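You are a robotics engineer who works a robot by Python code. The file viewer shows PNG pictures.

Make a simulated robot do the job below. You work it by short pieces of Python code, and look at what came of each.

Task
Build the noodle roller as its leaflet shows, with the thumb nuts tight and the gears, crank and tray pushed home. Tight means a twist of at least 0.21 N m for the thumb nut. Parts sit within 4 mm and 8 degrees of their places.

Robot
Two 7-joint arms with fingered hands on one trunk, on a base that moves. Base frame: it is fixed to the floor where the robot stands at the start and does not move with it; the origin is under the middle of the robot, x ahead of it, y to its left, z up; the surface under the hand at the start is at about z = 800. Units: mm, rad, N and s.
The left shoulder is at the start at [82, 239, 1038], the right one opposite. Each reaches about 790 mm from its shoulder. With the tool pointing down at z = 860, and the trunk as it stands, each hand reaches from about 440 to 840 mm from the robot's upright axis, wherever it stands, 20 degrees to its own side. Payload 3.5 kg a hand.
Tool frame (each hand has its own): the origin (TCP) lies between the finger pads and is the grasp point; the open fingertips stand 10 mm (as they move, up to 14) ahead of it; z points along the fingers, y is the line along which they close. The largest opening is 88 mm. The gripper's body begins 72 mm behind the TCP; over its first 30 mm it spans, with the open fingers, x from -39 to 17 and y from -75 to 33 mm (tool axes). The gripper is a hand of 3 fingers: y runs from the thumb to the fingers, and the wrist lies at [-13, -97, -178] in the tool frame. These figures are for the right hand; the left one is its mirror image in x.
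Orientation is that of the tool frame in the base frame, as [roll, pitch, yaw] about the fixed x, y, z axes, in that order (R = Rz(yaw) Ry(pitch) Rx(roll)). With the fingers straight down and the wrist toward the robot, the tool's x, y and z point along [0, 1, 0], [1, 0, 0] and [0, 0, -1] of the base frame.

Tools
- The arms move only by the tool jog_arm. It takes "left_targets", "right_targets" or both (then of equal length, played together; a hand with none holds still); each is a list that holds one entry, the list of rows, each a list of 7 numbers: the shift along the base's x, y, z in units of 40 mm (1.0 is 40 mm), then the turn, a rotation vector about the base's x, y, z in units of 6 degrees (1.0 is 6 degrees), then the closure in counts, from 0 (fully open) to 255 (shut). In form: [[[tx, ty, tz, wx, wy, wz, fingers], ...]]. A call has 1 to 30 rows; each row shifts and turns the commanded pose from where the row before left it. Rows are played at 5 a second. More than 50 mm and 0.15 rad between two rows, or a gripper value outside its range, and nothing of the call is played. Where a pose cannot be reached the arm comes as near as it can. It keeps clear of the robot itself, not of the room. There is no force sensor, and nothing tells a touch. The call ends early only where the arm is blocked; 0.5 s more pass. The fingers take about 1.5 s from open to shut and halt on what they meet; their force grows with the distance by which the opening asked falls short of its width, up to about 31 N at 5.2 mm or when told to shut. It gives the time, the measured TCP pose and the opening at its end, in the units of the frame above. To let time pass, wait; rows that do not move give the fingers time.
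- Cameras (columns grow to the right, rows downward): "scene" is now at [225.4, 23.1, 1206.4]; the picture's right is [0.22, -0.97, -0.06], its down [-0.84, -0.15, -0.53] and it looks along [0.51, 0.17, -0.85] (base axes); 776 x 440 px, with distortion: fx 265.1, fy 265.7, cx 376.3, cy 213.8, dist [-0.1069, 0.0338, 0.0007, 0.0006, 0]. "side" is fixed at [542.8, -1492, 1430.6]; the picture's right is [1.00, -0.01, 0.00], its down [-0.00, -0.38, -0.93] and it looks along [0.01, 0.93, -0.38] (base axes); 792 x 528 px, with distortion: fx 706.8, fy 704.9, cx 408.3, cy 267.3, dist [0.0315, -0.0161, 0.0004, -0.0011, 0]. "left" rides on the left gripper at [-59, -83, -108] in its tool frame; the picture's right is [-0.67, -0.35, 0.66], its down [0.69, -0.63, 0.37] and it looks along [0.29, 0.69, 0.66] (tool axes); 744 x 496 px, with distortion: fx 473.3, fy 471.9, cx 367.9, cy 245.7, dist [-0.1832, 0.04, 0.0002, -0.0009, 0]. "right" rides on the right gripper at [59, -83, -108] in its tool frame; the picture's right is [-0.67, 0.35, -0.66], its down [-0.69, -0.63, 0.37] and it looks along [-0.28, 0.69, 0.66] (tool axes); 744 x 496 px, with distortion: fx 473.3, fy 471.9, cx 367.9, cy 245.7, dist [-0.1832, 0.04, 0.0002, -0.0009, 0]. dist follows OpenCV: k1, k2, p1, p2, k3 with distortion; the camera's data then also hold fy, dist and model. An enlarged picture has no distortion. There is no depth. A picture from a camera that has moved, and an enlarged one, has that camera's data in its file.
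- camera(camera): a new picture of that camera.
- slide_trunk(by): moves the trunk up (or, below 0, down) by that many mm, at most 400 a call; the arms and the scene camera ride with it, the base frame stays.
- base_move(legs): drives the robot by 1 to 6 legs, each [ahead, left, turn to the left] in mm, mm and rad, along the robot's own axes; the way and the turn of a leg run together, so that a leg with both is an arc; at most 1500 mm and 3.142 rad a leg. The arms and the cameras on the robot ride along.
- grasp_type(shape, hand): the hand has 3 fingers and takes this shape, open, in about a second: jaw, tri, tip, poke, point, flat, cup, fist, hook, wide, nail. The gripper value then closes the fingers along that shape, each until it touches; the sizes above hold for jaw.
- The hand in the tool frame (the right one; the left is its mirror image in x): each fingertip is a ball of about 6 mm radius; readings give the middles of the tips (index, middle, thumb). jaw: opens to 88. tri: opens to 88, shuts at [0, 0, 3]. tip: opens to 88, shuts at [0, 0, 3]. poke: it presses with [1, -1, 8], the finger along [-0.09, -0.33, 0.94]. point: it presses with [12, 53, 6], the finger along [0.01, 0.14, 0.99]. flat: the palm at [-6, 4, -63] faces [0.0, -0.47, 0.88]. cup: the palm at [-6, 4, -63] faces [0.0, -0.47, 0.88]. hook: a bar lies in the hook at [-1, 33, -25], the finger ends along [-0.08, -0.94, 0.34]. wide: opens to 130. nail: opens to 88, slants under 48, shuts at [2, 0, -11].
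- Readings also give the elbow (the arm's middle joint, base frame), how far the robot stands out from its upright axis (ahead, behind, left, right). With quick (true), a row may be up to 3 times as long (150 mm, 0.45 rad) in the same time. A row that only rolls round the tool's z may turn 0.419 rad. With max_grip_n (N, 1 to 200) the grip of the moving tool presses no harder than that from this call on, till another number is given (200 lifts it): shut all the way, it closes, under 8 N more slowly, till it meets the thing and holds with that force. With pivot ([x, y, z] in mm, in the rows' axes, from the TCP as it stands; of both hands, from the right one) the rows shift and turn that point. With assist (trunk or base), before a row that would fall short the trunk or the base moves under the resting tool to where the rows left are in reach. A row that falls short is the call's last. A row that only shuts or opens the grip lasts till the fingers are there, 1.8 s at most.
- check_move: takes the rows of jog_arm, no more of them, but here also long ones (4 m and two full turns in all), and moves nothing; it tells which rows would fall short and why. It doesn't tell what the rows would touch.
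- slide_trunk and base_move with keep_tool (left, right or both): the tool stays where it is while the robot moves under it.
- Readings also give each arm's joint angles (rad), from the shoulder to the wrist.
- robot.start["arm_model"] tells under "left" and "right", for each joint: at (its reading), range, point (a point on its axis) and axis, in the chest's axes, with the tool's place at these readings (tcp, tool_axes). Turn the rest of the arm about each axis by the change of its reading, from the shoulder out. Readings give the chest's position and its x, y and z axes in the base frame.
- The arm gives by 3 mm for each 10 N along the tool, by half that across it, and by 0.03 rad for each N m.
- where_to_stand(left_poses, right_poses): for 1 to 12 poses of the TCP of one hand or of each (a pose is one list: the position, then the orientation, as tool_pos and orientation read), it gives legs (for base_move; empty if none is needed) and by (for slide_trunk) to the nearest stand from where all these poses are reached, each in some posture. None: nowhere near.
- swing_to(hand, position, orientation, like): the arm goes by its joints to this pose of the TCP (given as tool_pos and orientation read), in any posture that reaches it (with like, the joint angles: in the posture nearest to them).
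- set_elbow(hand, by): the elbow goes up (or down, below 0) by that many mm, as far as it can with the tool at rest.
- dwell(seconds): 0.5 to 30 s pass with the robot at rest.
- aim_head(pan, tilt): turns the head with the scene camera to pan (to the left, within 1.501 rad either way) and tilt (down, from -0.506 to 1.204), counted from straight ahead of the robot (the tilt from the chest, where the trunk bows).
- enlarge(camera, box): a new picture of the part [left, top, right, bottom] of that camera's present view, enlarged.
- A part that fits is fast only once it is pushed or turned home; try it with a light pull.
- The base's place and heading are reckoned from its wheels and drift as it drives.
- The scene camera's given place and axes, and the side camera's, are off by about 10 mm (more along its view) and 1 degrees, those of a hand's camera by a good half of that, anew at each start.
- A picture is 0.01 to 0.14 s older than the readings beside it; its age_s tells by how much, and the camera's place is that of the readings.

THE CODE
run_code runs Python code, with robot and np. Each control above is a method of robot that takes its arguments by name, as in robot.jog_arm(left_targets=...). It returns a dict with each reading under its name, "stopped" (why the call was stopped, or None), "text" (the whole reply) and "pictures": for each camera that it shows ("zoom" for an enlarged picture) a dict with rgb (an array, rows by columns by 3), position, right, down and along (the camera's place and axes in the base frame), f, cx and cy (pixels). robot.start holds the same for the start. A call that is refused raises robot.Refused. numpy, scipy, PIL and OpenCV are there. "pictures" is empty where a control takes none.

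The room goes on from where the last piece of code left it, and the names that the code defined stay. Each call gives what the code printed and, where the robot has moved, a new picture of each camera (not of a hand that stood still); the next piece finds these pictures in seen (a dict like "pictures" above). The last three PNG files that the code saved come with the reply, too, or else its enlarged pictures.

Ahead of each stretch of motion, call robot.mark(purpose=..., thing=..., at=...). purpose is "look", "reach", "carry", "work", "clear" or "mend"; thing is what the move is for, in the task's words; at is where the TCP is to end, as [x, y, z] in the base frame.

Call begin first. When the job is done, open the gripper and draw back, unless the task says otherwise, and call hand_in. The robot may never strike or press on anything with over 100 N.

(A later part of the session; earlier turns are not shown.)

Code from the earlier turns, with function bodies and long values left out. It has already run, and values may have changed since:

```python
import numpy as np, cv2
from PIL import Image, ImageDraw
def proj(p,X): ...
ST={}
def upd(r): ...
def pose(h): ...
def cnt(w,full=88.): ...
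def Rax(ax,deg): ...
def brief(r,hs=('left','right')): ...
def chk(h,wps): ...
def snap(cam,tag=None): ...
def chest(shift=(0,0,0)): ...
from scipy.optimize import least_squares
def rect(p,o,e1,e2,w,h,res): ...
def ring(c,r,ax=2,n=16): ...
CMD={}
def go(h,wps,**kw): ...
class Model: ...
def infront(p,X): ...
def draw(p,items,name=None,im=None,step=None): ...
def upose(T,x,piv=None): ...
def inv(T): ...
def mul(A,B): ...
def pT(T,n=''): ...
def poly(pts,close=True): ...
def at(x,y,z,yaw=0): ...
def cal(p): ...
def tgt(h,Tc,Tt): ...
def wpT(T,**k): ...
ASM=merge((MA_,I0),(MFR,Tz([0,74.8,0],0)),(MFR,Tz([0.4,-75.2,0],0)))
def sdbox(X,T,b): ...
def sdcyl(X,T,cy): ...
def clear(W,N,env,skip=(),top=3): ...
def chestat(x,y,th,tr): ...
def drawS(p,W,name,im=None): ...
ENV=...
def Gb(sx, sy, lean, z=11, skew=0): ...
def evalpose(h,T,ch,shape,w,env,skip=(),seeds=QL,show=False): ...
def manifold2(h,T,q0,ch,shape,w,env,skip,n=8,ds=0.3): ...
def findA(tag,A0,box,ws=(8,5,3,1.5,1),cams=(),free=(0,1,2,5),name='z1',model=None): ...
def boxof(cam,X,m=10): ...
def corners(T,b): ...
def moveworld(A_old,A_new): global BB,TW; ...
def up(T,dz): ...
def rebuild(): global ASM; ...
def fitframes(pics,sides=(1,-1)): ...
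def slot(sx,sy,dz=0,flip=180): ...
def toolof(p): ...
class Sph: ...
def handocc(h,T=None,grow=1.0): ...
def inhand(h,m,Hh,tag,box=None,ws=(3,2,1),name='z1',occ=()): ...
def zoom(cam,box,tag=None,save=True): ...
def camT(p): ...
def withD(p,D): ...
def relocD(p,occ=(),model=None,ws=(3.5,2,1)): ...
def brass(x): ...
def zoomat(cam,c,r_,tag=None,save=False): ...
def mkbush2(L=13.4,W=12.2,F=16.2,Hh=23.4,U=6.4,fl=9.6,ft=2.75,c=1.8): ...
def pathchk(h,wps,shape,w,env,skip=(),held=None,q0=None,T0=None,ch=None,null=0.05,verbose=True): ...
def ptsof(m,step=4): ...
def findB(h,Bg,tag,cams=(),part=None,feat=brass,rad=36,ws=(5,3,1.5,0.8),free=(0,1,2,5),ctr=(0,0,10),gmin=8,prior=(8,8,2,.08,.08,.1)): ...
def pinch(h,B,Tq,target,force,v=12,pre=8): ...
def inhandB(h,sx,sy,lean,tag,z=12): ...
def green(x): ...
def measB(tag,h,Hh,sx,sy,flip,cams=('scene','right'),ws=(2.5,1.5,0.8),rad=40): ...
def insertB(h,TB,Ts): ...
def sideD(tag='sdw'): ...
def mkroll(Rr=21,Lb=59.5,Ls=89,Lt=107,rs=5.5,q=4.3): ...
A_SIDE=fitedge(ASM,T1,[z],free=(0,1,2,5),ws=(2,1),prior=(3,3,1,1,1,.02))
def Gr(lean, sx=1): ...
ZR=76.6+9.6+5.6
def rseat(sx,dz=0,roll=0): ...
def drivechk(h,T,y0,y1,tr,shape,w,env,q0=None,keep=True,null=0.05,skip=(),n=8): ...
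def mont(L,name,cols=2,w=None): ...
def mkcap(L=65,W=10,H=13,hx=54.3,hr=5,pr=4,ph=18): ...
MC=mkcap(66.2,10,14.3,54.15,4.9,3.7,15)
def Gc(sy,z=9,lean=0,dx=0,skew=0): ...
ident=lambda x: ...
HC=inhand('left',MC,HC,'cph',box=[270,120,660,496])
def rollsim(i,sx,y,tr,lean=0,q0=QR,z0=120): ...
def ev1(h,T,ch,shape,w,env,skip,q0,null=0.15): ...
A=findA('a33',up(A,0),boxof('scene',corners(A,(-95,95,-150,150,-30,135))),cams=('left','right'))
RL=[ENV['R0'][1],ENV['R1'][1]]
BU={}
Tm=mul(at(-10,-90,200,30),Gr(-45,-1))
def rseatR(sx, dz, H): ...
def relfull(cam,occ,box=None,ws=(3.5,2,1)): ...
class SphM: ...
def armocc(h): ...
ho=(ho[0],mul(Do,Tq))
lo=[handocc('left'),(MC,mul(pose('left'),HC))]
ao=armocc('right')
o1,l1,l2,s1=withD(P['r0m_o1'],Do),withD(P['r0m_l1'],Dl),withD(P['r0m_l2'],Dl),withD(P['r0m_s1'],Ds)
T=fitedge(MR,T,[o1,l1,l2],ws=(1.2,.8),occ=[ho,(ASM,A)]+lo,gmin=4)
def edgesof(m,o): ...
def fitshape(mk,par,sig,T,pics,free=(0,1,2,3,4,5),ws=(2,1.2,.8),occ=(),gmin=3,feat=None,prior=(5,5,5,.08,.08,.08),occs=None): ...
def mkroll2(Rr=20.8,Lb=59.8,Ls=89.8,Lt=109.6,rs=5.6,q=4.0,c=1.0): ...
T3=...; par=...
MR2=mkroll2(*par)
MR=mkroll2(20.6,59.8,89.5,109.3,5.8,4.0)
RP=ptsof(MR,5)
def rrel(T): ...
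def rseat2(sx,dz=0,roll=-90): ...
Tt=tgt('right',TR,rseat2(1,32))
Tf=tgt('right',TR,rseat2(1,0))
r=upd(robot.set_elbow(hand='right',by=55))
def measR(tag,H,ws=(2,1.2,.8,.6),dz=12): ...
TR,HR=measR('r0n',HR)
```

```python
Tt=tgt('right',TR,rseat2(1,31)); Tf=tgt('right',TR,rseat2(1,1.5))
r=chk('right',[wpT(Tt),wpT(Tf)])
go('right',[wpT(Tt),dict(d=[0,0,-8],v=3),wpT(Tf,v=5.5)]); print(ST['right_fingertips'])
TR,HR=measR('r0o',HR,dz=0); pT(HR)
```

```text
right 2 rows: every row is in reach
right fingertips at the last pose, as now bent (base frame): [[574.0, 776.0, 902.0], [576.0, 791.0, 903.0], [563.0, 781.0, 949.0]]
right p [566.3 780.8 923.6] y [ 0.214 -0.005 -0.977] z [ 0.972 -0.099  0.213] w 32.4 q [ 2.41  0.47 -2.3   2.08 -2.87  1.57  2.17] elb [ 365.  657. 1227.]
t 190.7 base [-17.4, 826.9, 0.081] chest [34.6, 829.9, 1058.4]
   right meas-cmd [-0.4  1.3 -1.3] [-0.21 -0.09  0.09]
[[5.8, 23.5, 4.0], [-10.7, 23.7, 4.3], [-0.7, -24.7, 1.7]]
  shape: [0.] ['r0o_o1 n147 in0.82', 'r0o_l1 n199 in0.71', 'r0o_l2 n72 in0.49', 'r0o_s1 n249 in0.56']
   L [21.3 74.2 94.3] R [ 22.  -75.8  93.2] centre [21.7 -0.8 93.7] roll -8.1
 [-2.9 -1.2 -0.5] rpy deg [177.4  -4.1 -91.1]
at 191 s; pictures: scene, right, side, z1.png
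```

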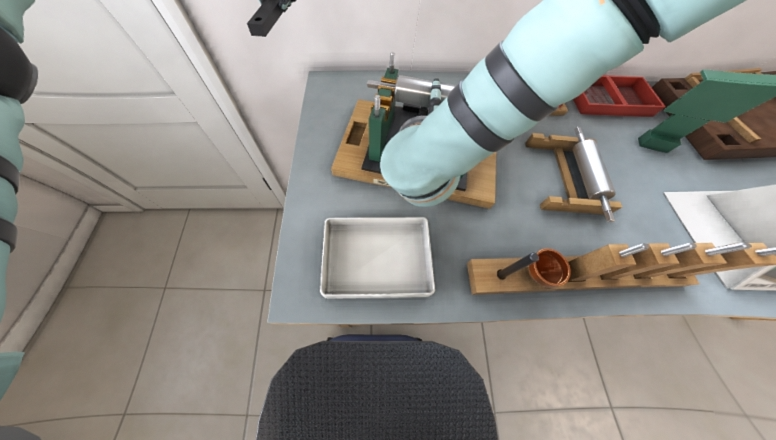

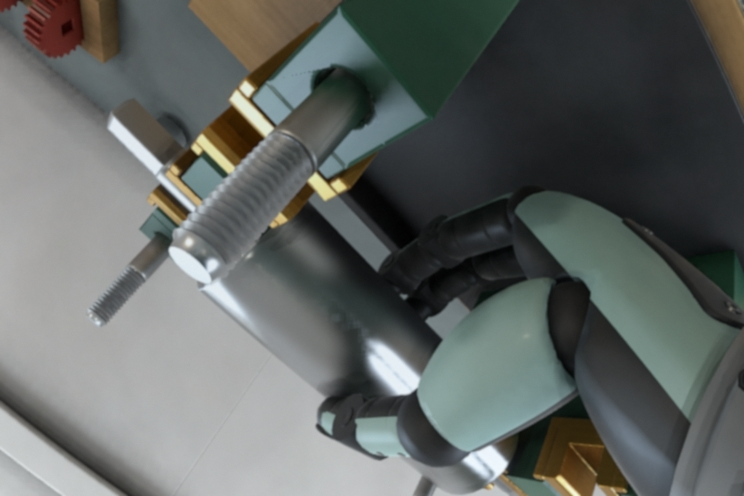

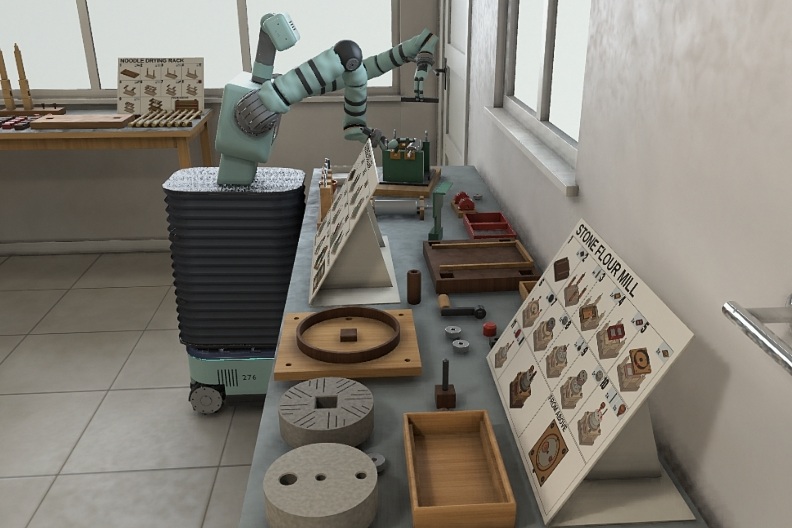

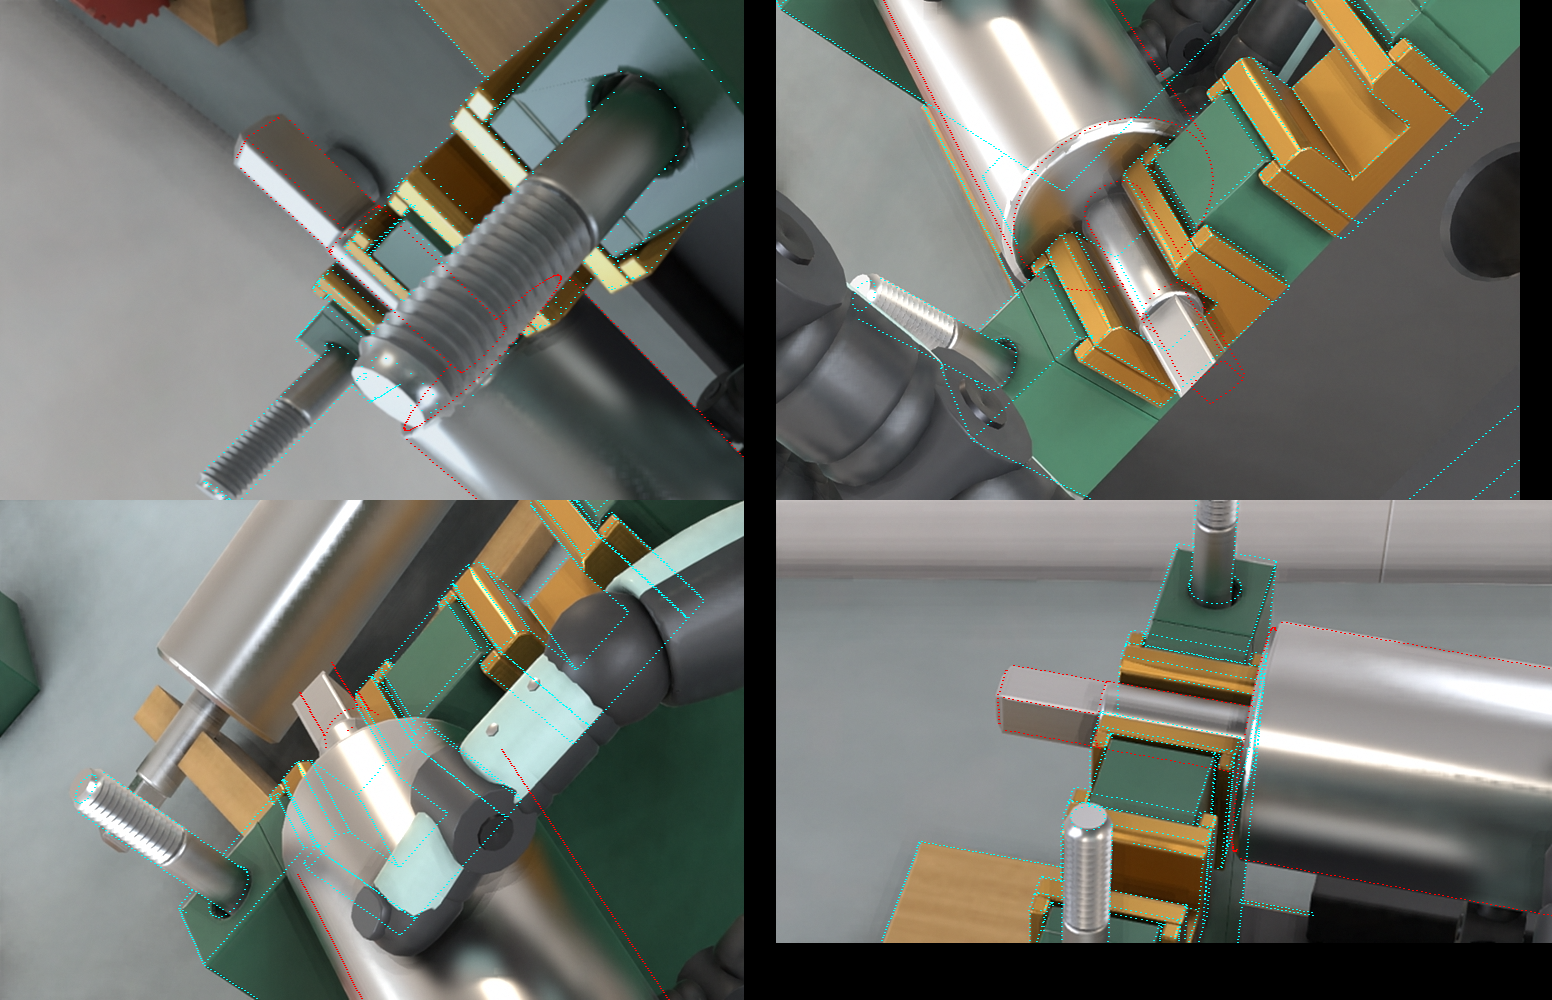

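```python
def sqroll(cam,c,axis,tag,T=None,D=None):
    # profile across the square, averaged along the shaft; returns offsets (mm, normal to the view) of the edges
    p=zoomat(cam,c,13,tag); p=withD(p,D) if D is not None else cal(p)
    v=c-p['position']; v-=axis*(v@axis); L=np.linalg.norm(v); v/=L; n=np.cross(axis,v); n*=np.sign(n[2]) if abs(n[2])>.2 else 1
    im,m,_,_=rect(p,c-axis*12+n*10,axis,-n,24,20,0.05)
    g=im[:,120:360].astype(float).mean(1); gr=np.linalg.norm(np.gradient(cv2.GaussianBlur(g,(1,0),sigmaX=0.1,sigmaY=2),axis=0),axis=1)
    from scipy.signal import find_peaks
    pk,_=find_peaks(gr,height=0.5,distance=6); print(tag,'el %.1f'%np.degrees(np.arcsin(-v[2])),[(round(10-k*.05,2),round(gr[k],1)) for k in pk])
    return Image.fromarray(im)
ax=A[1][:,1]; cL=TR[0]+ax*99; cR=TR[0]-ax*99
ims=[sqroll('scene',cL,ax,'q1'),sqroll('right',cR,ax,'q2'),sqroll('left',TR[0]+ax*95,ax,'q3')]
Dd=mul(A,inv(A_SIDE)); u,v=proj(cal(snap('side')),mul(inv(Dd),(cR,np.eye(3)))[0])[0]; ims.append(Image.fromarray(zoom('side',[u-18,v-12,u+18,v+12],'q4',False)['rgb']))
mont(ims,'z1')
```

```text
q1 el 38.3 [(np.float64(5.6), np.float64(7.1)), (np.float64(5.25), np.float64(1.0)), (np.float64(0.35), np.float64(9.9)), (np.float64(-0.2), np.float64(19.6)), (np.float64(-5.1), np.float64(0.6)), (np.float64(-6.2), np.float64(12.1))]
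q2 el 25.1 [(np.float64(6.8), np.float64(0.5)), (np.float64(6.15), np.float64(15.4)), (np.float64(5.85), np.float64(22.9)), (np.float64(2.75), np.float64(30.1)), (np.float64(2.2), np.float64(5.1)), (np.float64(-4.8), np.float64(3.8)), (np.float64(-7.9), np.float64(3.5)), (np.float64(-9.0), np.float64(2.2))]
q3 el 70.4 [(np.float64(9.15), np.float64(0.7)), (np.float64(7.75), np.float64(0.6)), (np.float64(7.2), np.float64(2.1)), (np.float64(6.55), np.float64(2.3)), (np.float64(6.25), np.float64(5.1)), (np.float64(5.9), np.float64(3.4)), (np.float64(5.55), np.float64(25.9)), (np.float64(5.15), np.float64(11.0)), (np.float64(4.85), np.float64(13.8)), (np.float64(-1.9), np.float64(14.5)), (np.float64(-2.2), np.float64(11.7)), (np.float64(-2.55), np.float64(18.8)), (np.float64(-3.1), np.float64(0.6)), (np.float64(-4.15), np.float64(0.5)), (np.float64(-4.85), np.float64(7.9)), (np.float64(-5.55), np.float64(6.5)), (np.float64(-5.85), np.float64(2.6)), (np.float64(-6.5), np.float64(2.1)), (np.float64(-7.35), np.float64(1.0))]
at 191 s; pictures: z1.png
```

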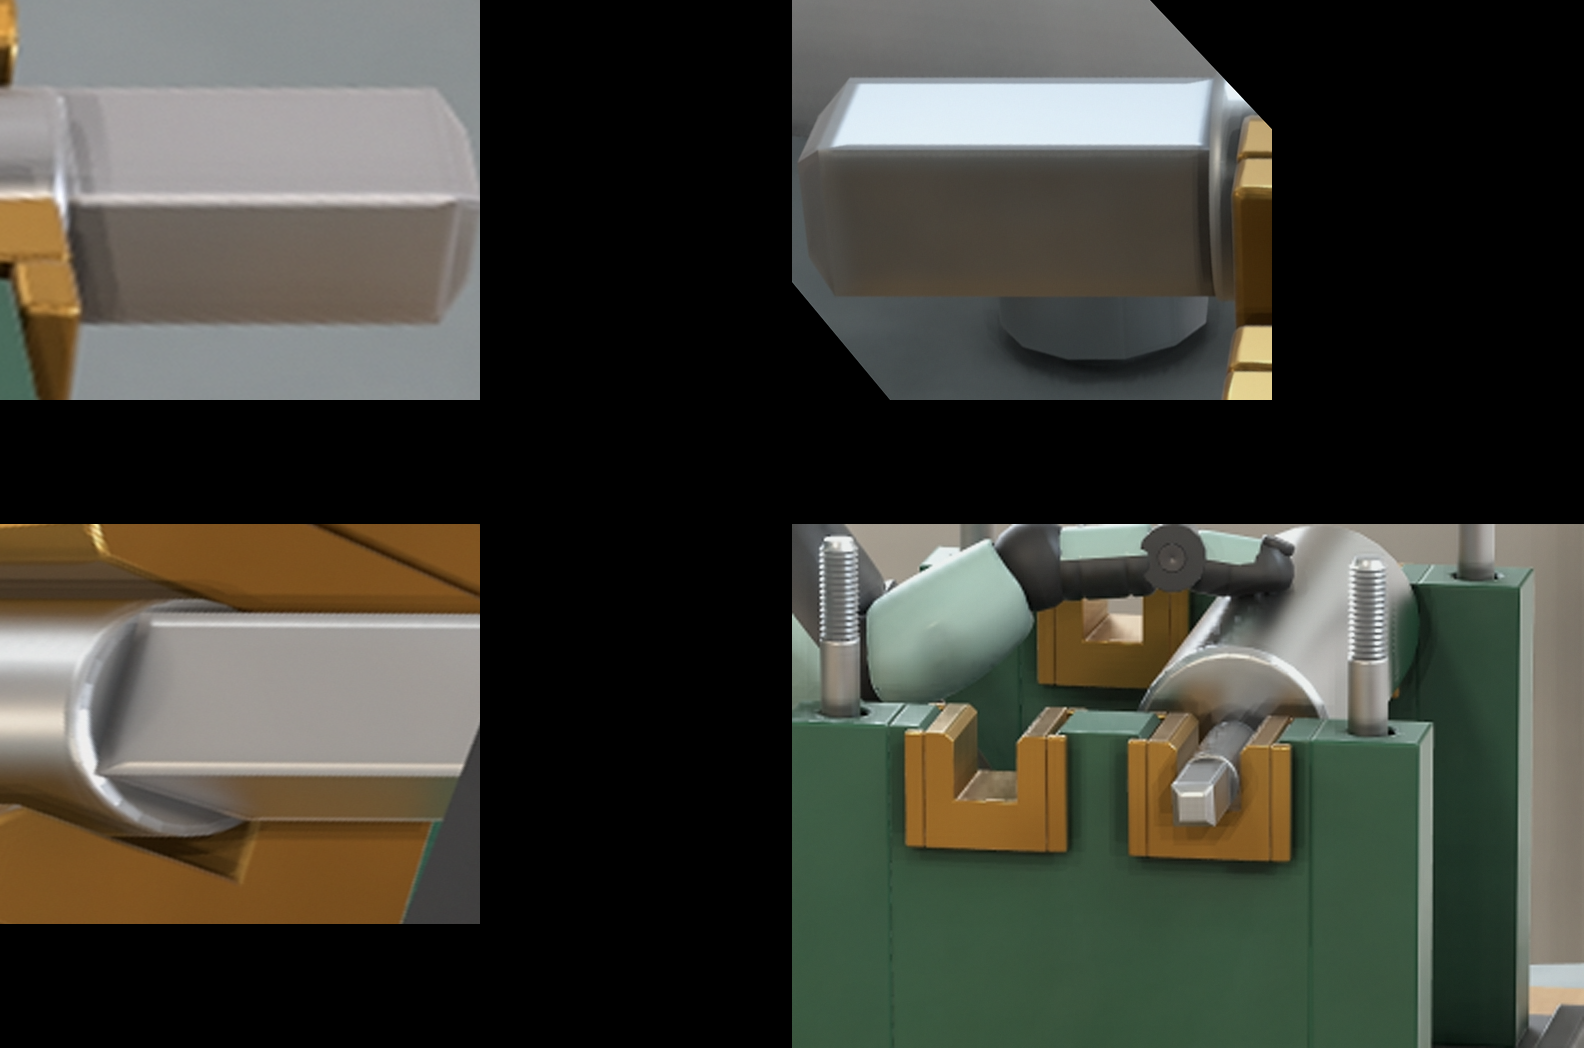

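```python
ENV['Rb']=(MR,rseat2(1,0,0))
T1=mul(RL[1],Gr(-3,-1)); T1=(T1[0]+[0,0,0],T1[1])
w1=[dict(d=[0,0,-1.5]),dict(g=cnt(60),gnow=True),dict(d=A[1]@[-48,0,-4],v=16)]
w2=[dict(d=A[1]@[-10,0,80],v=30),wpT(Tm,w=0.14),dict(p=T1[0]+[0,50,150],R=T1[1],g=cnt(54),w=0.14),wpT(up(T1,42),v=30)]
pathchk('right',w1+w2,'jaw',60,ENV); r=chk('right',w1+w2+[wpT(T1)])
go('right',w1[:1],quiet=True)
robot.mark(purpose='clear',thing='roller',at=[float(x) for x in CMD['right'][0]+A[1]@[-48,0,-4]])
go('right',w1[1:])
cL=at(23,99,ZR)[0]; mont([sqroll('scene',cL,ax,'q1'),Image.fromarray(zoom('side',[u-18,v-12,u+18,v+12],'q4',False)['rgb'])],'z1')
```

```text
wp 0 [567. 780. 923.] (7.4, 'Rb', 'ttip')  m 0.02 e 1 [ 2.42  0.45 -2.32  2.07 -2.84  1.54  2.21] [ 366.  663. 1227.]
  wp 1 [567. 780. 923.] (7.4, 'Rb', 'ttip')  m 0.02 e 1 [ 2.42  0.45 -2.33  2.07 -2.84  1.53  2.21] [ 365.  664. 1228.]
  wp 2 [519. 787. 919.] (8.9, 'Rb', 'mtip')  m 0.02 e 0 [ 2.46  0.38 -2.28  2.18 -2.84  1.67  2.26] [ 356.  688. 1231.]
  wp 3 [509. 788. 999.] (13.8, 'Rb', 'itip')  m 0.05 e 0 [ 2.62  0.55 -2.17  2.26 -2.69  1.64  2.09] [ 326.  645. 1285.]
  wp 4 [ 517.  702. 1034.] (13.9, 'asm', 'index')  m 0.21 e 0 [ 2.46  1.22 -1.85  1.89 -1.55  1.59  0.26] [ 306.  451. 1250.]
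  wp 5 [518. 495. 982.] (42.8, 'asm', 'mtip')  m 0.53 e 0 [ 1.92  1.64 -1.61  1.49 -1.21  1.68  1.3 ] [ 251.  347. 1157.]
  wp 6 [518. 445. 874.] (21.4, 'leaflet', 'forearm')  m 0.91 e 0 [ 1.63  1.63 -1.62  1.41 -1.1   1.5   1.11] [ 254.  339. 1124.]
right 15 rows: every row is in reach
right fingertips at the last pose, as now bent (base frame): [[513.0, 469.0, 828.0], [528.0, 470.0, 828.0], [520.0, 421.0, 833.0]]
right p [517.9 789.8 918.7] y [ 0.215 -0.002 -0.977] z [ 0.972 -0.095  0.214] w 60.4 q [ 2.45  0.39 -2.27  2.2  -2.86  1.7   2.24] elb [ 356.  688. 1233.]
t 193.5 base [-17.4, 826.9, 0.081] chest [34.3, 829.8, 1058.7]
   right meas-cmd [-1.4  3.  -0.7] [-0.1  -0.16  0.38]
q1 el 38.4 [(np.float64(5.45), np.float64(6.1)), (np.float64(4.8), np.float64(0.7)), (np.float64(0.15), np.float64(0.6)), (np.float64(-0.65), np.float64(13.6)), (np.float64(-1.1), np.float64(23.1)), (np.float64(-2.1), np.float64(0.5)), (np.float64(-5.25), np.float64(0.6)), (np.float64(-6.4), np.float64(13.5))]
at 194 s; pictures: scene, right, side, z1.png
```

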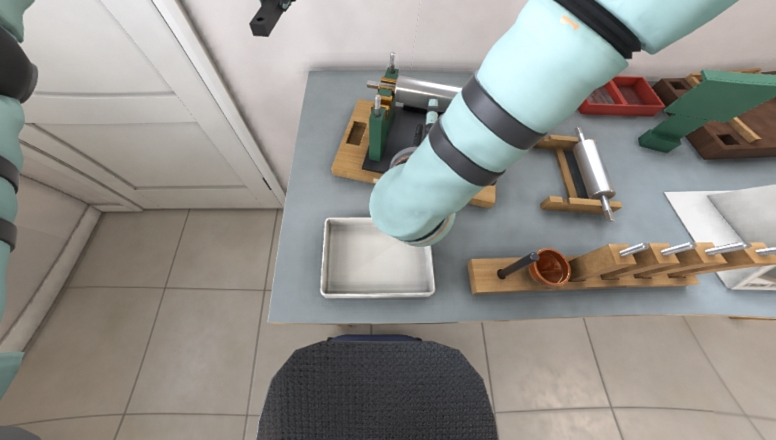

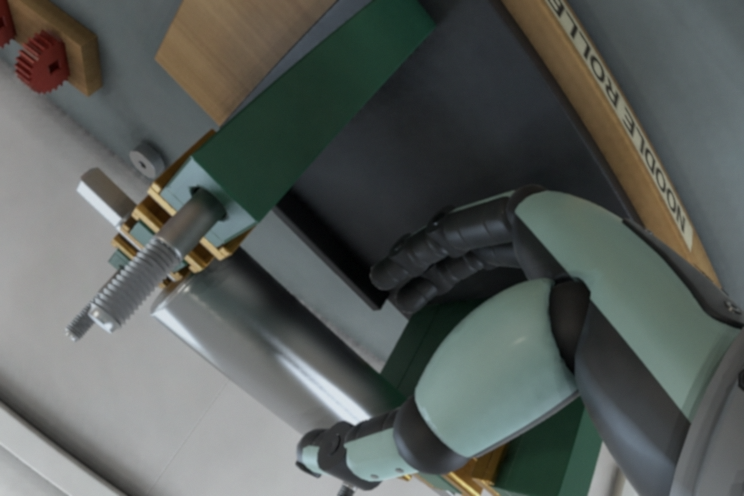

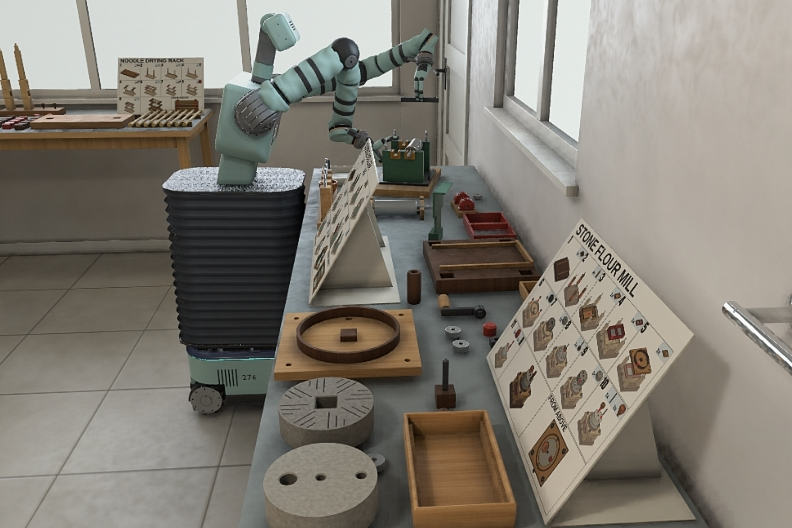

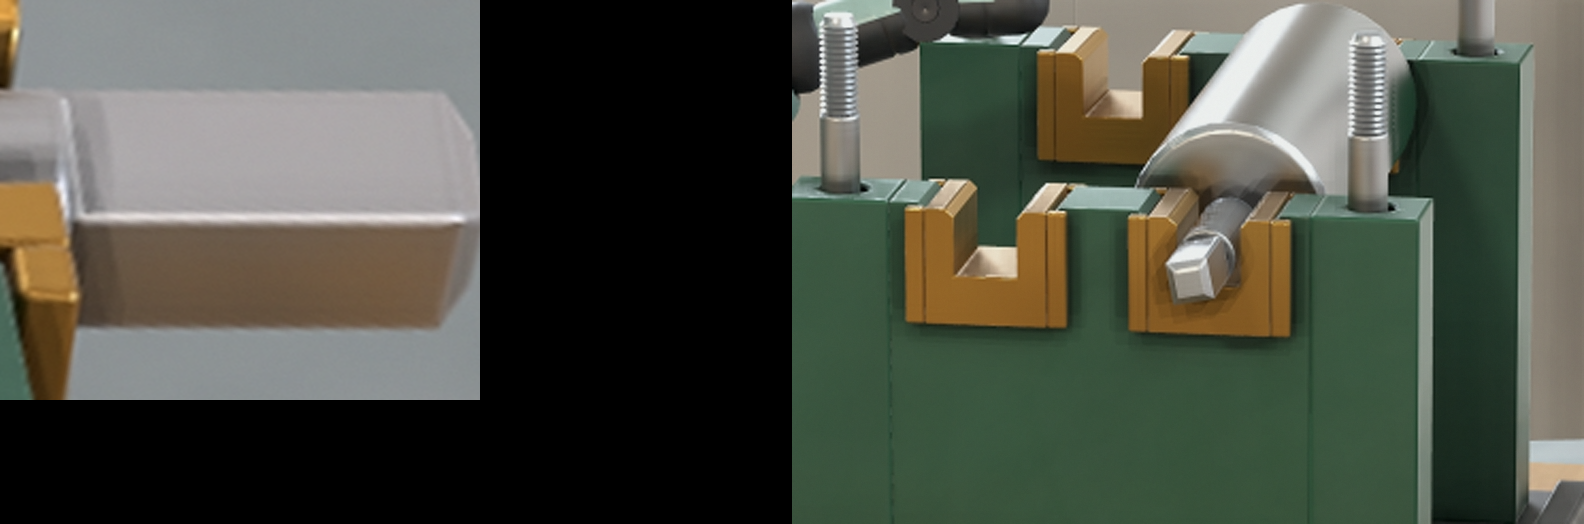

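```python
robot.mark(purpose='reach',thing='roller',at=[float(x) for x in T1[0]])
go('right',w2)
R1b,Tq=findB('right',RL[1],'r1a',cams=('scene',),part=MR,feat=None,rad=110,ws=(3,2,1),ctr=(0,0,0),gmin=3)
xa=R1b[1][:,1]; mont([sqroll('scene',R1b[0]-xa*99,xa,'q1'),sqroll('right',R1b[0]-xa*99,xa,'q2')],'z3')
pathchk('right',[dict(d=[0,0,-45])],'jaw',54,{k:ENV[k] for k in('leaflet','posts','guard')});
```

```text
right p [518.1 446.6 874. ] y [-0.014  0.999 -0.052] z [ 0.003 -0.052 -0.999] w 53.6 q [ 2.05  1.6  -2.16  1.43 -0.9   1.4   1.04] elb [ 256.  353. 1158.]
t 200.5 base [-17.4, 826.9, 0.081] chest [35.8, 829.5, 1056.2]
   right meas-cmd [-0.3  1.5  0.3] [ 0.05 -0.11  0.05]
  edges: ['r1a_own n196 in0.61', 'r1a_scene n180 in0.47']
part [518.  445.1 828.7] rpy deg [  0.    0.  -89.3]
   tips in part [[-34.9, -5.1, 40.6], [-34.3, 9.1, 40.5], [31.7, 0.0, 46.6]]
q1 el 43.9 [(np.float64(7.25), np.float64(0.7)), (np.float64(6.35), np.float64(0.8)), (np.float64(5.75), np.float64(19.1)), (np.float64(5.4), np.float64(3.4)), (np.float64(1.4), np.float64(22.3)), (np.float64(0.8), np.float64(25.2)), (np.float64(0.0), np.float64(0.7)), (np.float64(-5.2), np.float64(1.9)), (np.float64(-5.9), np.float64(5.5)), (np.float64(-6.55), np.float64(0.5)), (np.float64(-7.45), np.float64(0.7))]
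q2 el 64.3 [(np.float64(6.05), np.float64(1.0)), (np.float64(5.4), np.float64(39.1)), (np.float64(4.9), np.float64(27.5)), (np.float64(4.4), np.float64(0.8)), (np.float64(-2.4), np.float64(18.1)), (np.float64(-2.9), np.float64(18.7)), (np.float64(-4.65), np.float64(1.1)), (np.float64(-5.5), np.float64(1.4)), (np.float64(-6.15), np.float64(0.8))]
  wp 0 [518. 445. 829.] (23.8, 'leaflet', 'forearm')  m 0.44 e 0 [ 1.86  1.56 -2.07  1.4  -0.86  1.32  1.  ] [ 272.  351. 1133.]
at 201 s; pictures: scene, right, side, z1.png, z2.png, z3.png
```

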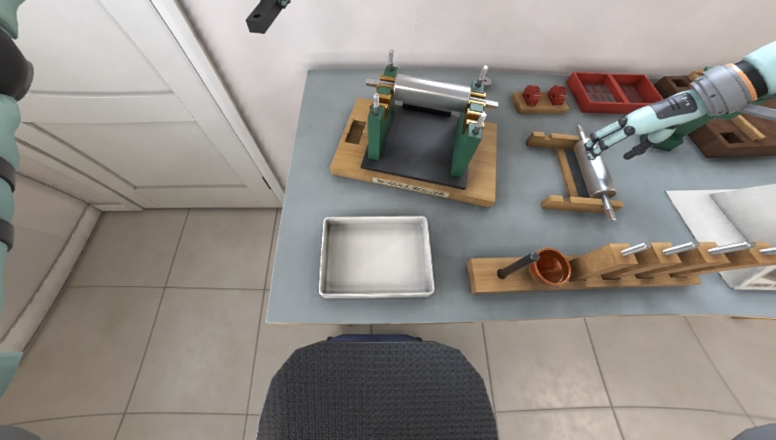

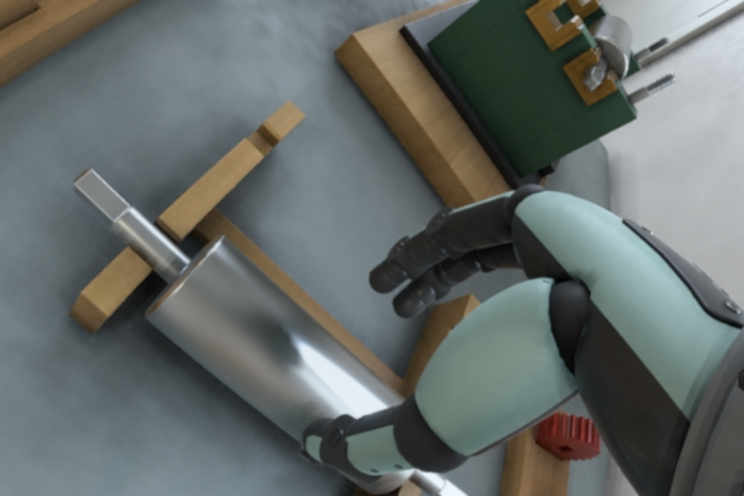

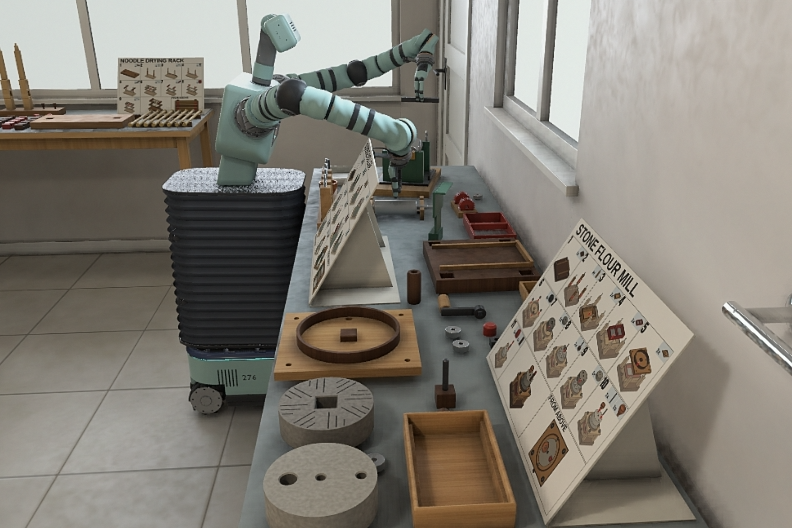

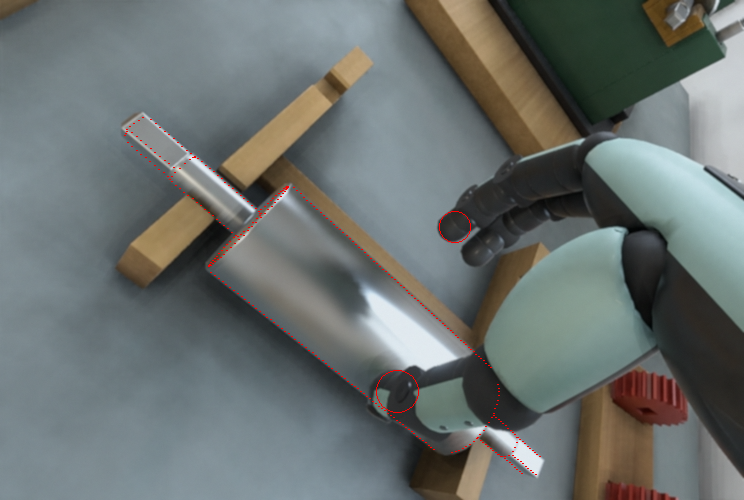

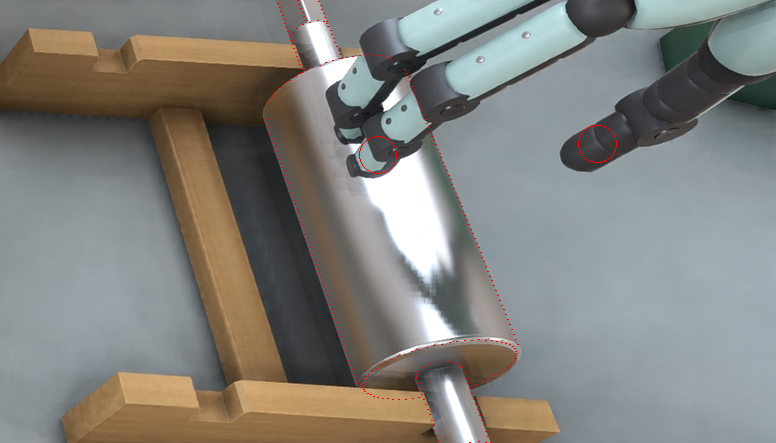

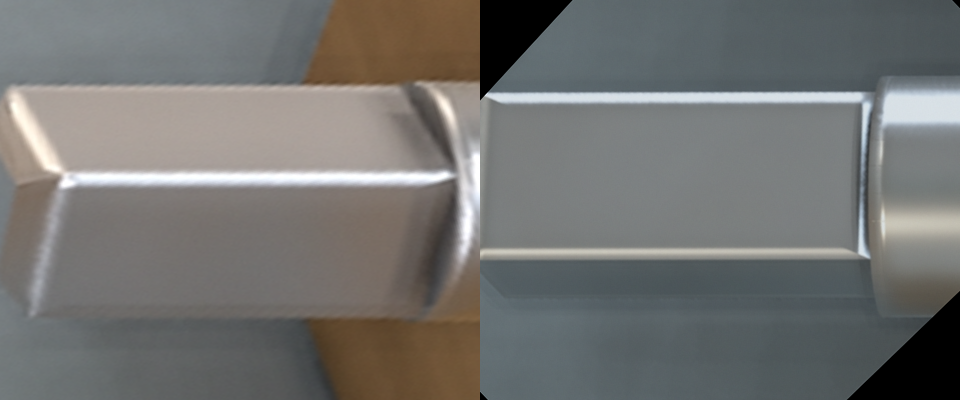

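```python
go('right',[dict(d=[-0.3,-1.4,-14],v=15),dict(d=[0,0,-30.3],v=15.5),dict(g=255,gnow=True)],max_grip_n=20); print(ST['right_fingertips'])
HR=mul(inv(toolof(snap('right'))),(R1b[0],R1b[1]@Rax([0,1,0],10.5)))
T2=mul(rseat2(-1,0,-90+11),inv(HR))
robot.mark(purpose='carry',thing='roller',at=[float(x) for x in T2[0]])
go('right',[dict(d=[0,0,16],v=8),dict(d=[0,0,30],v=15)]); print(ST['right_fingertips'])
HR=inhand('right',MR,HR,'r1h',ws=(3,2,1)); del ENV['R1']
T2=mul(rseat2(-1,0,-90+11),inv(HR)); pT(T2)
wps=[dict(d=[0,30,85]),wpT(Tm,w=0.12),wpT(up(T2,75),w=0.12),wpT(up(T2,34),v=15)]
pathchk('right',wps,'jaw',42,ENV,held=(RP,HR)); r=chk('right',wps+[wpT(T2),dict(d=A[1]@[-48,0,-4])])
```

```text
right p [516.9 446.2 832.2] y [-0.014  0.999 -0.052] z [ 0.003 -0.052 -0.999] w 34.6 q [ 1.93  1.57 -2.15  1.42 -0.83  1.3   1.  ] elb [ 267.  353. 1141.]
t 202.9 base [-17.4, 826.9, 0.081] chest [35.7, 829.6, 1056.2]
   right meas-cmd [-1.2  2.5  2.8] [ 0.05 -0.11  0.05]
[[4.7, 24.4, 2.8], [-9.0, 23.8, 2.9], [0.1, -24.3, 1.9]]
right p [518.6 445.8 877.3] y [-0.014  0.999 -0.052] z [ 0.003 -0.052 -0.999] w 32.3 q [ 2.04  1.62 -2.13  1.43 -0.93  1.42  1.04] elb [ 252.  349. 1154.]
t 204.2 base [-17.4, 826.9, 0.081] chest [36.5, 827.6, 1057.0]
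   right meas-cmd [0.5 2.1 1.9] [ 0.05 -0.11  0.05]
[[6.5, 24.1, 3.4], [-9.8, 23.8, 3.4], [0.7, -24.1, 2.3]]
  edges: ['r1h n247 in0.71']
t=204.2 in hand [-1.  -1.3  2.4] rpy deg [176.7 -14.8 -88.8]
   world [520.  444.  875.5] rpy deg [ -3.1  11.8 -90.3]
   tips in part [[-24.2, -7.6, -7.9], [-24.2, 8.7, -7.0], [22.0, -1.6, 5.8]]
 [518.1 791.3 922.8] rpy deg [-86.2  -0.5 -95.6]
  wp 0 [518. 474. 960.] (29.2, 'leaflet', 'forearm') (33.8, 'cradle', 'part') m 0.47 e 0 [ 2.08  1.65 -1.89  1.47 -1.12  1.62  1.21] [ 248.  345. 1164.]
  wp 1 [ 517.  702. 1034.] (44.4, 'asm', 'mtip') (46.9, 'asm', 'part') m 0.62 e 0 [ 2.25  1.24 -1.55  1.89 -1.73  1.78  0.26] [ 326.  438. 1214.]
  wp 2 [518. 791. 998.] (19.0, 'asm', 'middle') (27.3, 'asm', 'part') m 0.12 e 0 [ 2.33  0.75 -1.82  2.21 -2.75  1.86  1.62] [ 374.  576. 1225.]
  wp 3 [518. 791. 957.] (16.7, 'Rb', 'itip') (7.9, 'asm', 'part') m 0.06 e 0 [ 2.3   0.67 -1.92  2.21 -2.8   1.82  1.75] [ 382.  596. 1212.]
right 13 rows: every row is in reach
right fingertips at the last pose, as now bent (base frame): [[473.0, 792.0, 894.0], [475.0, 807.0, 894.0], [470.0, 797.0, 942.0]]
at 204 s; pictures: scene, right, side, z1.png
```

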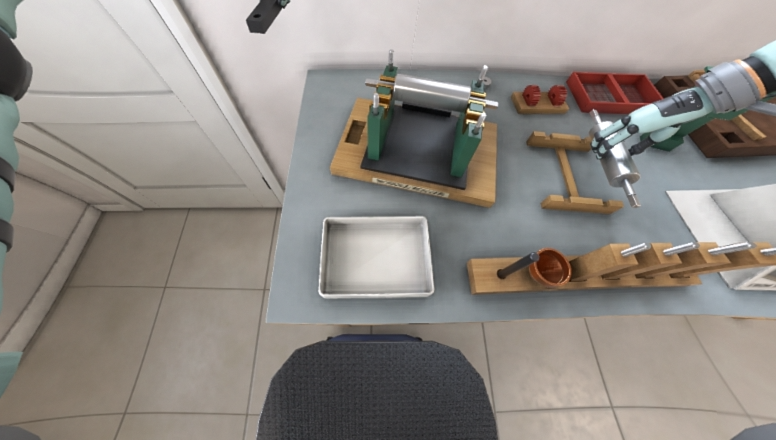

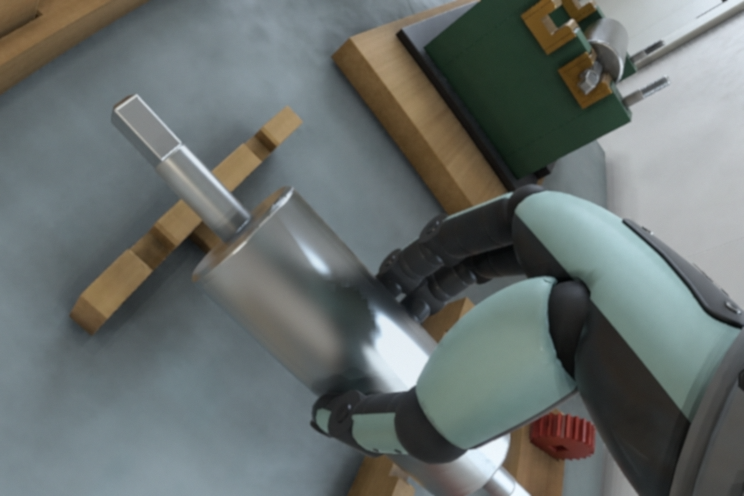

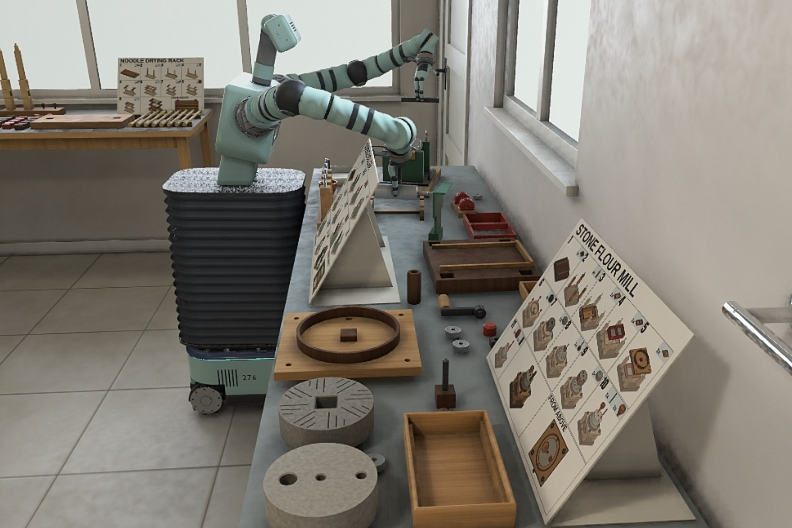

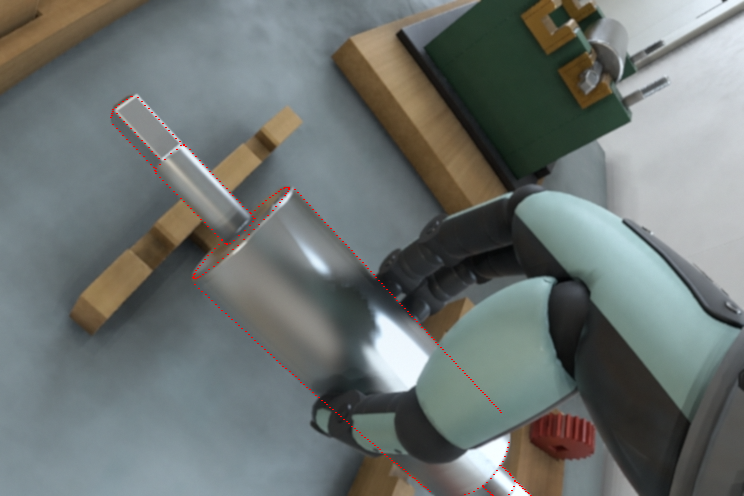

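```python
wps[-1]=wpT(up(T2,35),v=14)
go('right',wps); print(ST['right_fingertips'])
HRg=(HR[0]+[0,0,-2],HR[1])
TR,HR=measR('r1m',HRg,ws=(3,2,1.2,.8,.6)); pT(HR)
```

```text
right p [517.1 792.6 957.5] y [ 0.066 -0.021 -0.998] z [ 0.993 -0.096  0.068] w 33.2 q [ 2.46  0.62 -2.06  2.22 -2.67  1.65  1.93] elb [ 356.  619. 1249.]
t 212.0 base [-17.3, 826.9, 0.081] chest [36.8, 831.1, 1056.0]
   right meas-cmd [-1.   1.3 -0.3] [-0.32 -0.04 -0.02]
[[5.0, 24.7, 3.2], [-8.6, 25.3, 3.5], [-0.8, -22.5, 3.1]]
  shape: [0.] ['r1m_o1 n266 in0.41', 'r1m_l1 n313 in0.58', 'r1m_l2 n212 in0.87', 'r1m_s1 n138 in0.49']
   L [-24.2  75.9 126.6] R [-25.9 -74.1 126.9] centre [-25.1   0.9 126.7] roll 8.6
 [-1.2 -0.3  0.2] rpy deg [176.1 -11.3 -88.8]
at 212 s; pictures: scene, right, side, z1.png
```

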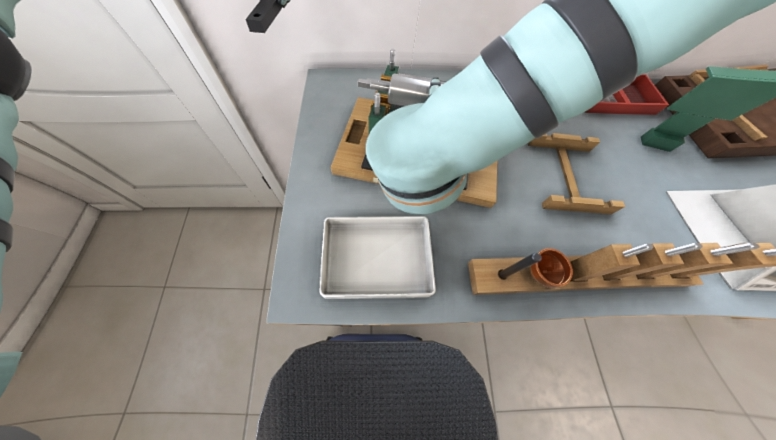

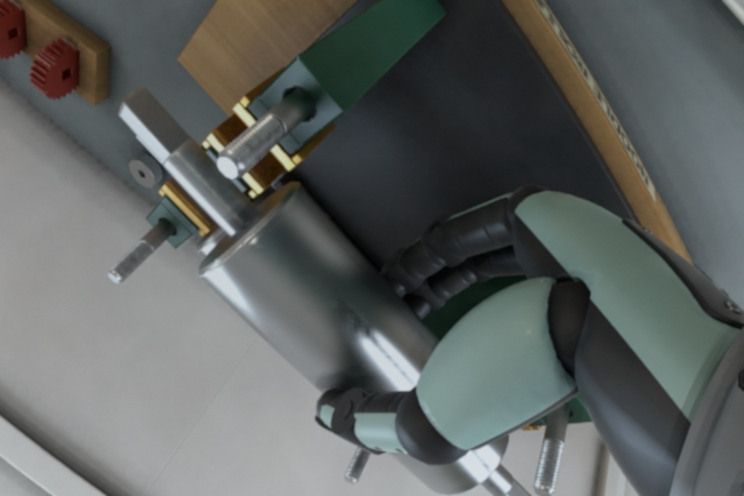

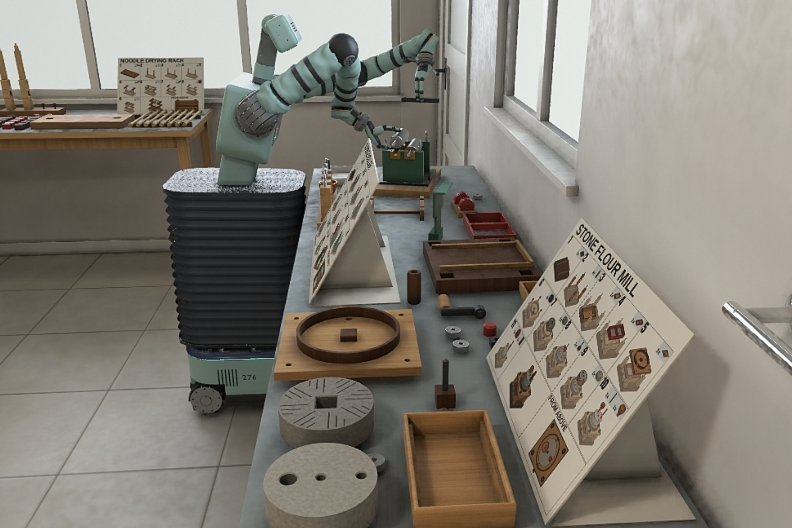

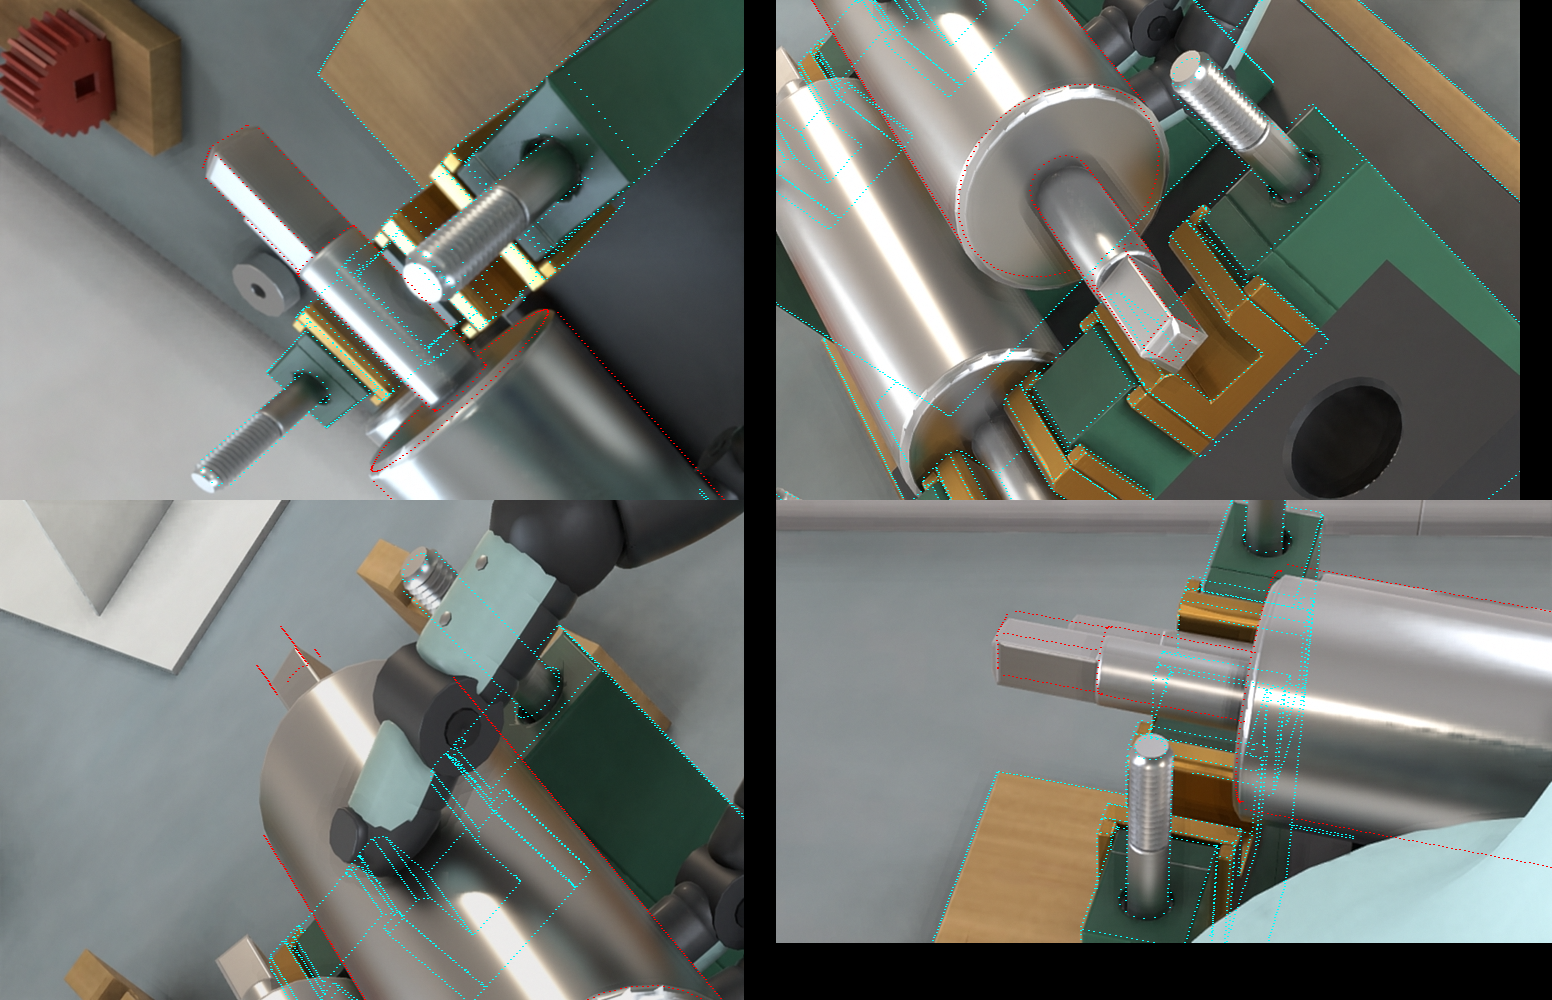

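```python
ofs=A[1]@[0.6,0,0]
Tt=tgt('right',TR,rseat2(-1,32,-90+8.6)); Tf=tgt('right',TR,rseat2(-1,1.8,-90+8.6)); Tf=(Tf[0]+ofs,Tf[1])
r=chk('right',[wpT(Tt),wpT(Tf)])
go('right',[wpT(Tt,v=2.5),dict(d=[0,0,-8],v=3),wpT(Tf,v=5.5)]); print(ST['right_fingertips'])
TR,HR=measR('r1o',HR,dz=0); pT(HR)
def sideat(c,k=18,tag='sd'):
    u,v=proj(cal(snap('side')),mul(mul(A_SIDE,inv(A)),(c,np.eye(3)))[0])[0]; return zoom('side',[u-k,v-k*2/3,u+k,v+k*2/3],tag,False)
Image.fromarray(sideat(at(0,-99,92)[0])['rgb']).save('z2.png')
```

```text
right 2 rows: every row is in reach
right fingertips at the last pose, as now bent (base frame): [[525.0, 784.0, 900.0], [527.0, 798.0, 900.0], [521.0, 790.0, 948.0]]
right p [518.6 790.8 924.8] y [ 0.066 -0.021 -0.998] z [ 0.994 -0.09   0.068] w 33.1 q [ 2.39  0.57 -2.1   2.2  -2.75  1.66  1.98] elb [ 369.  633. 1227.]
t 214.3 base [-17.4, 826.9, 0.081] chest [36.2, 831.1, 1056.1]
   right meas-cmd [-2.6  1.   0.1] [-0.42 -0.06 -0.32]
[[5.0, 24.7, 3.2], [-8.6, 25.3, 3.5], [-0.8, -22.5, 3.1]]
  shape: [0.] ['r1o_o1 n218 in0.57', 'r1o_l1 n219 in0.45', 'r1o_l2 n173 in0.65', 'r1o_s1 n172 in0.55']
   L [-22.5  75.   92.5] R [-21.4 -75.   94.3] centre [-21.9   0.   93.4] roll 4.9
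 [-0.5  1.2  1.5] rpy deg [176.7  -7.7 -89.6]
at 214 s; pictures: scene, right, side, z1.png, z2.png
```

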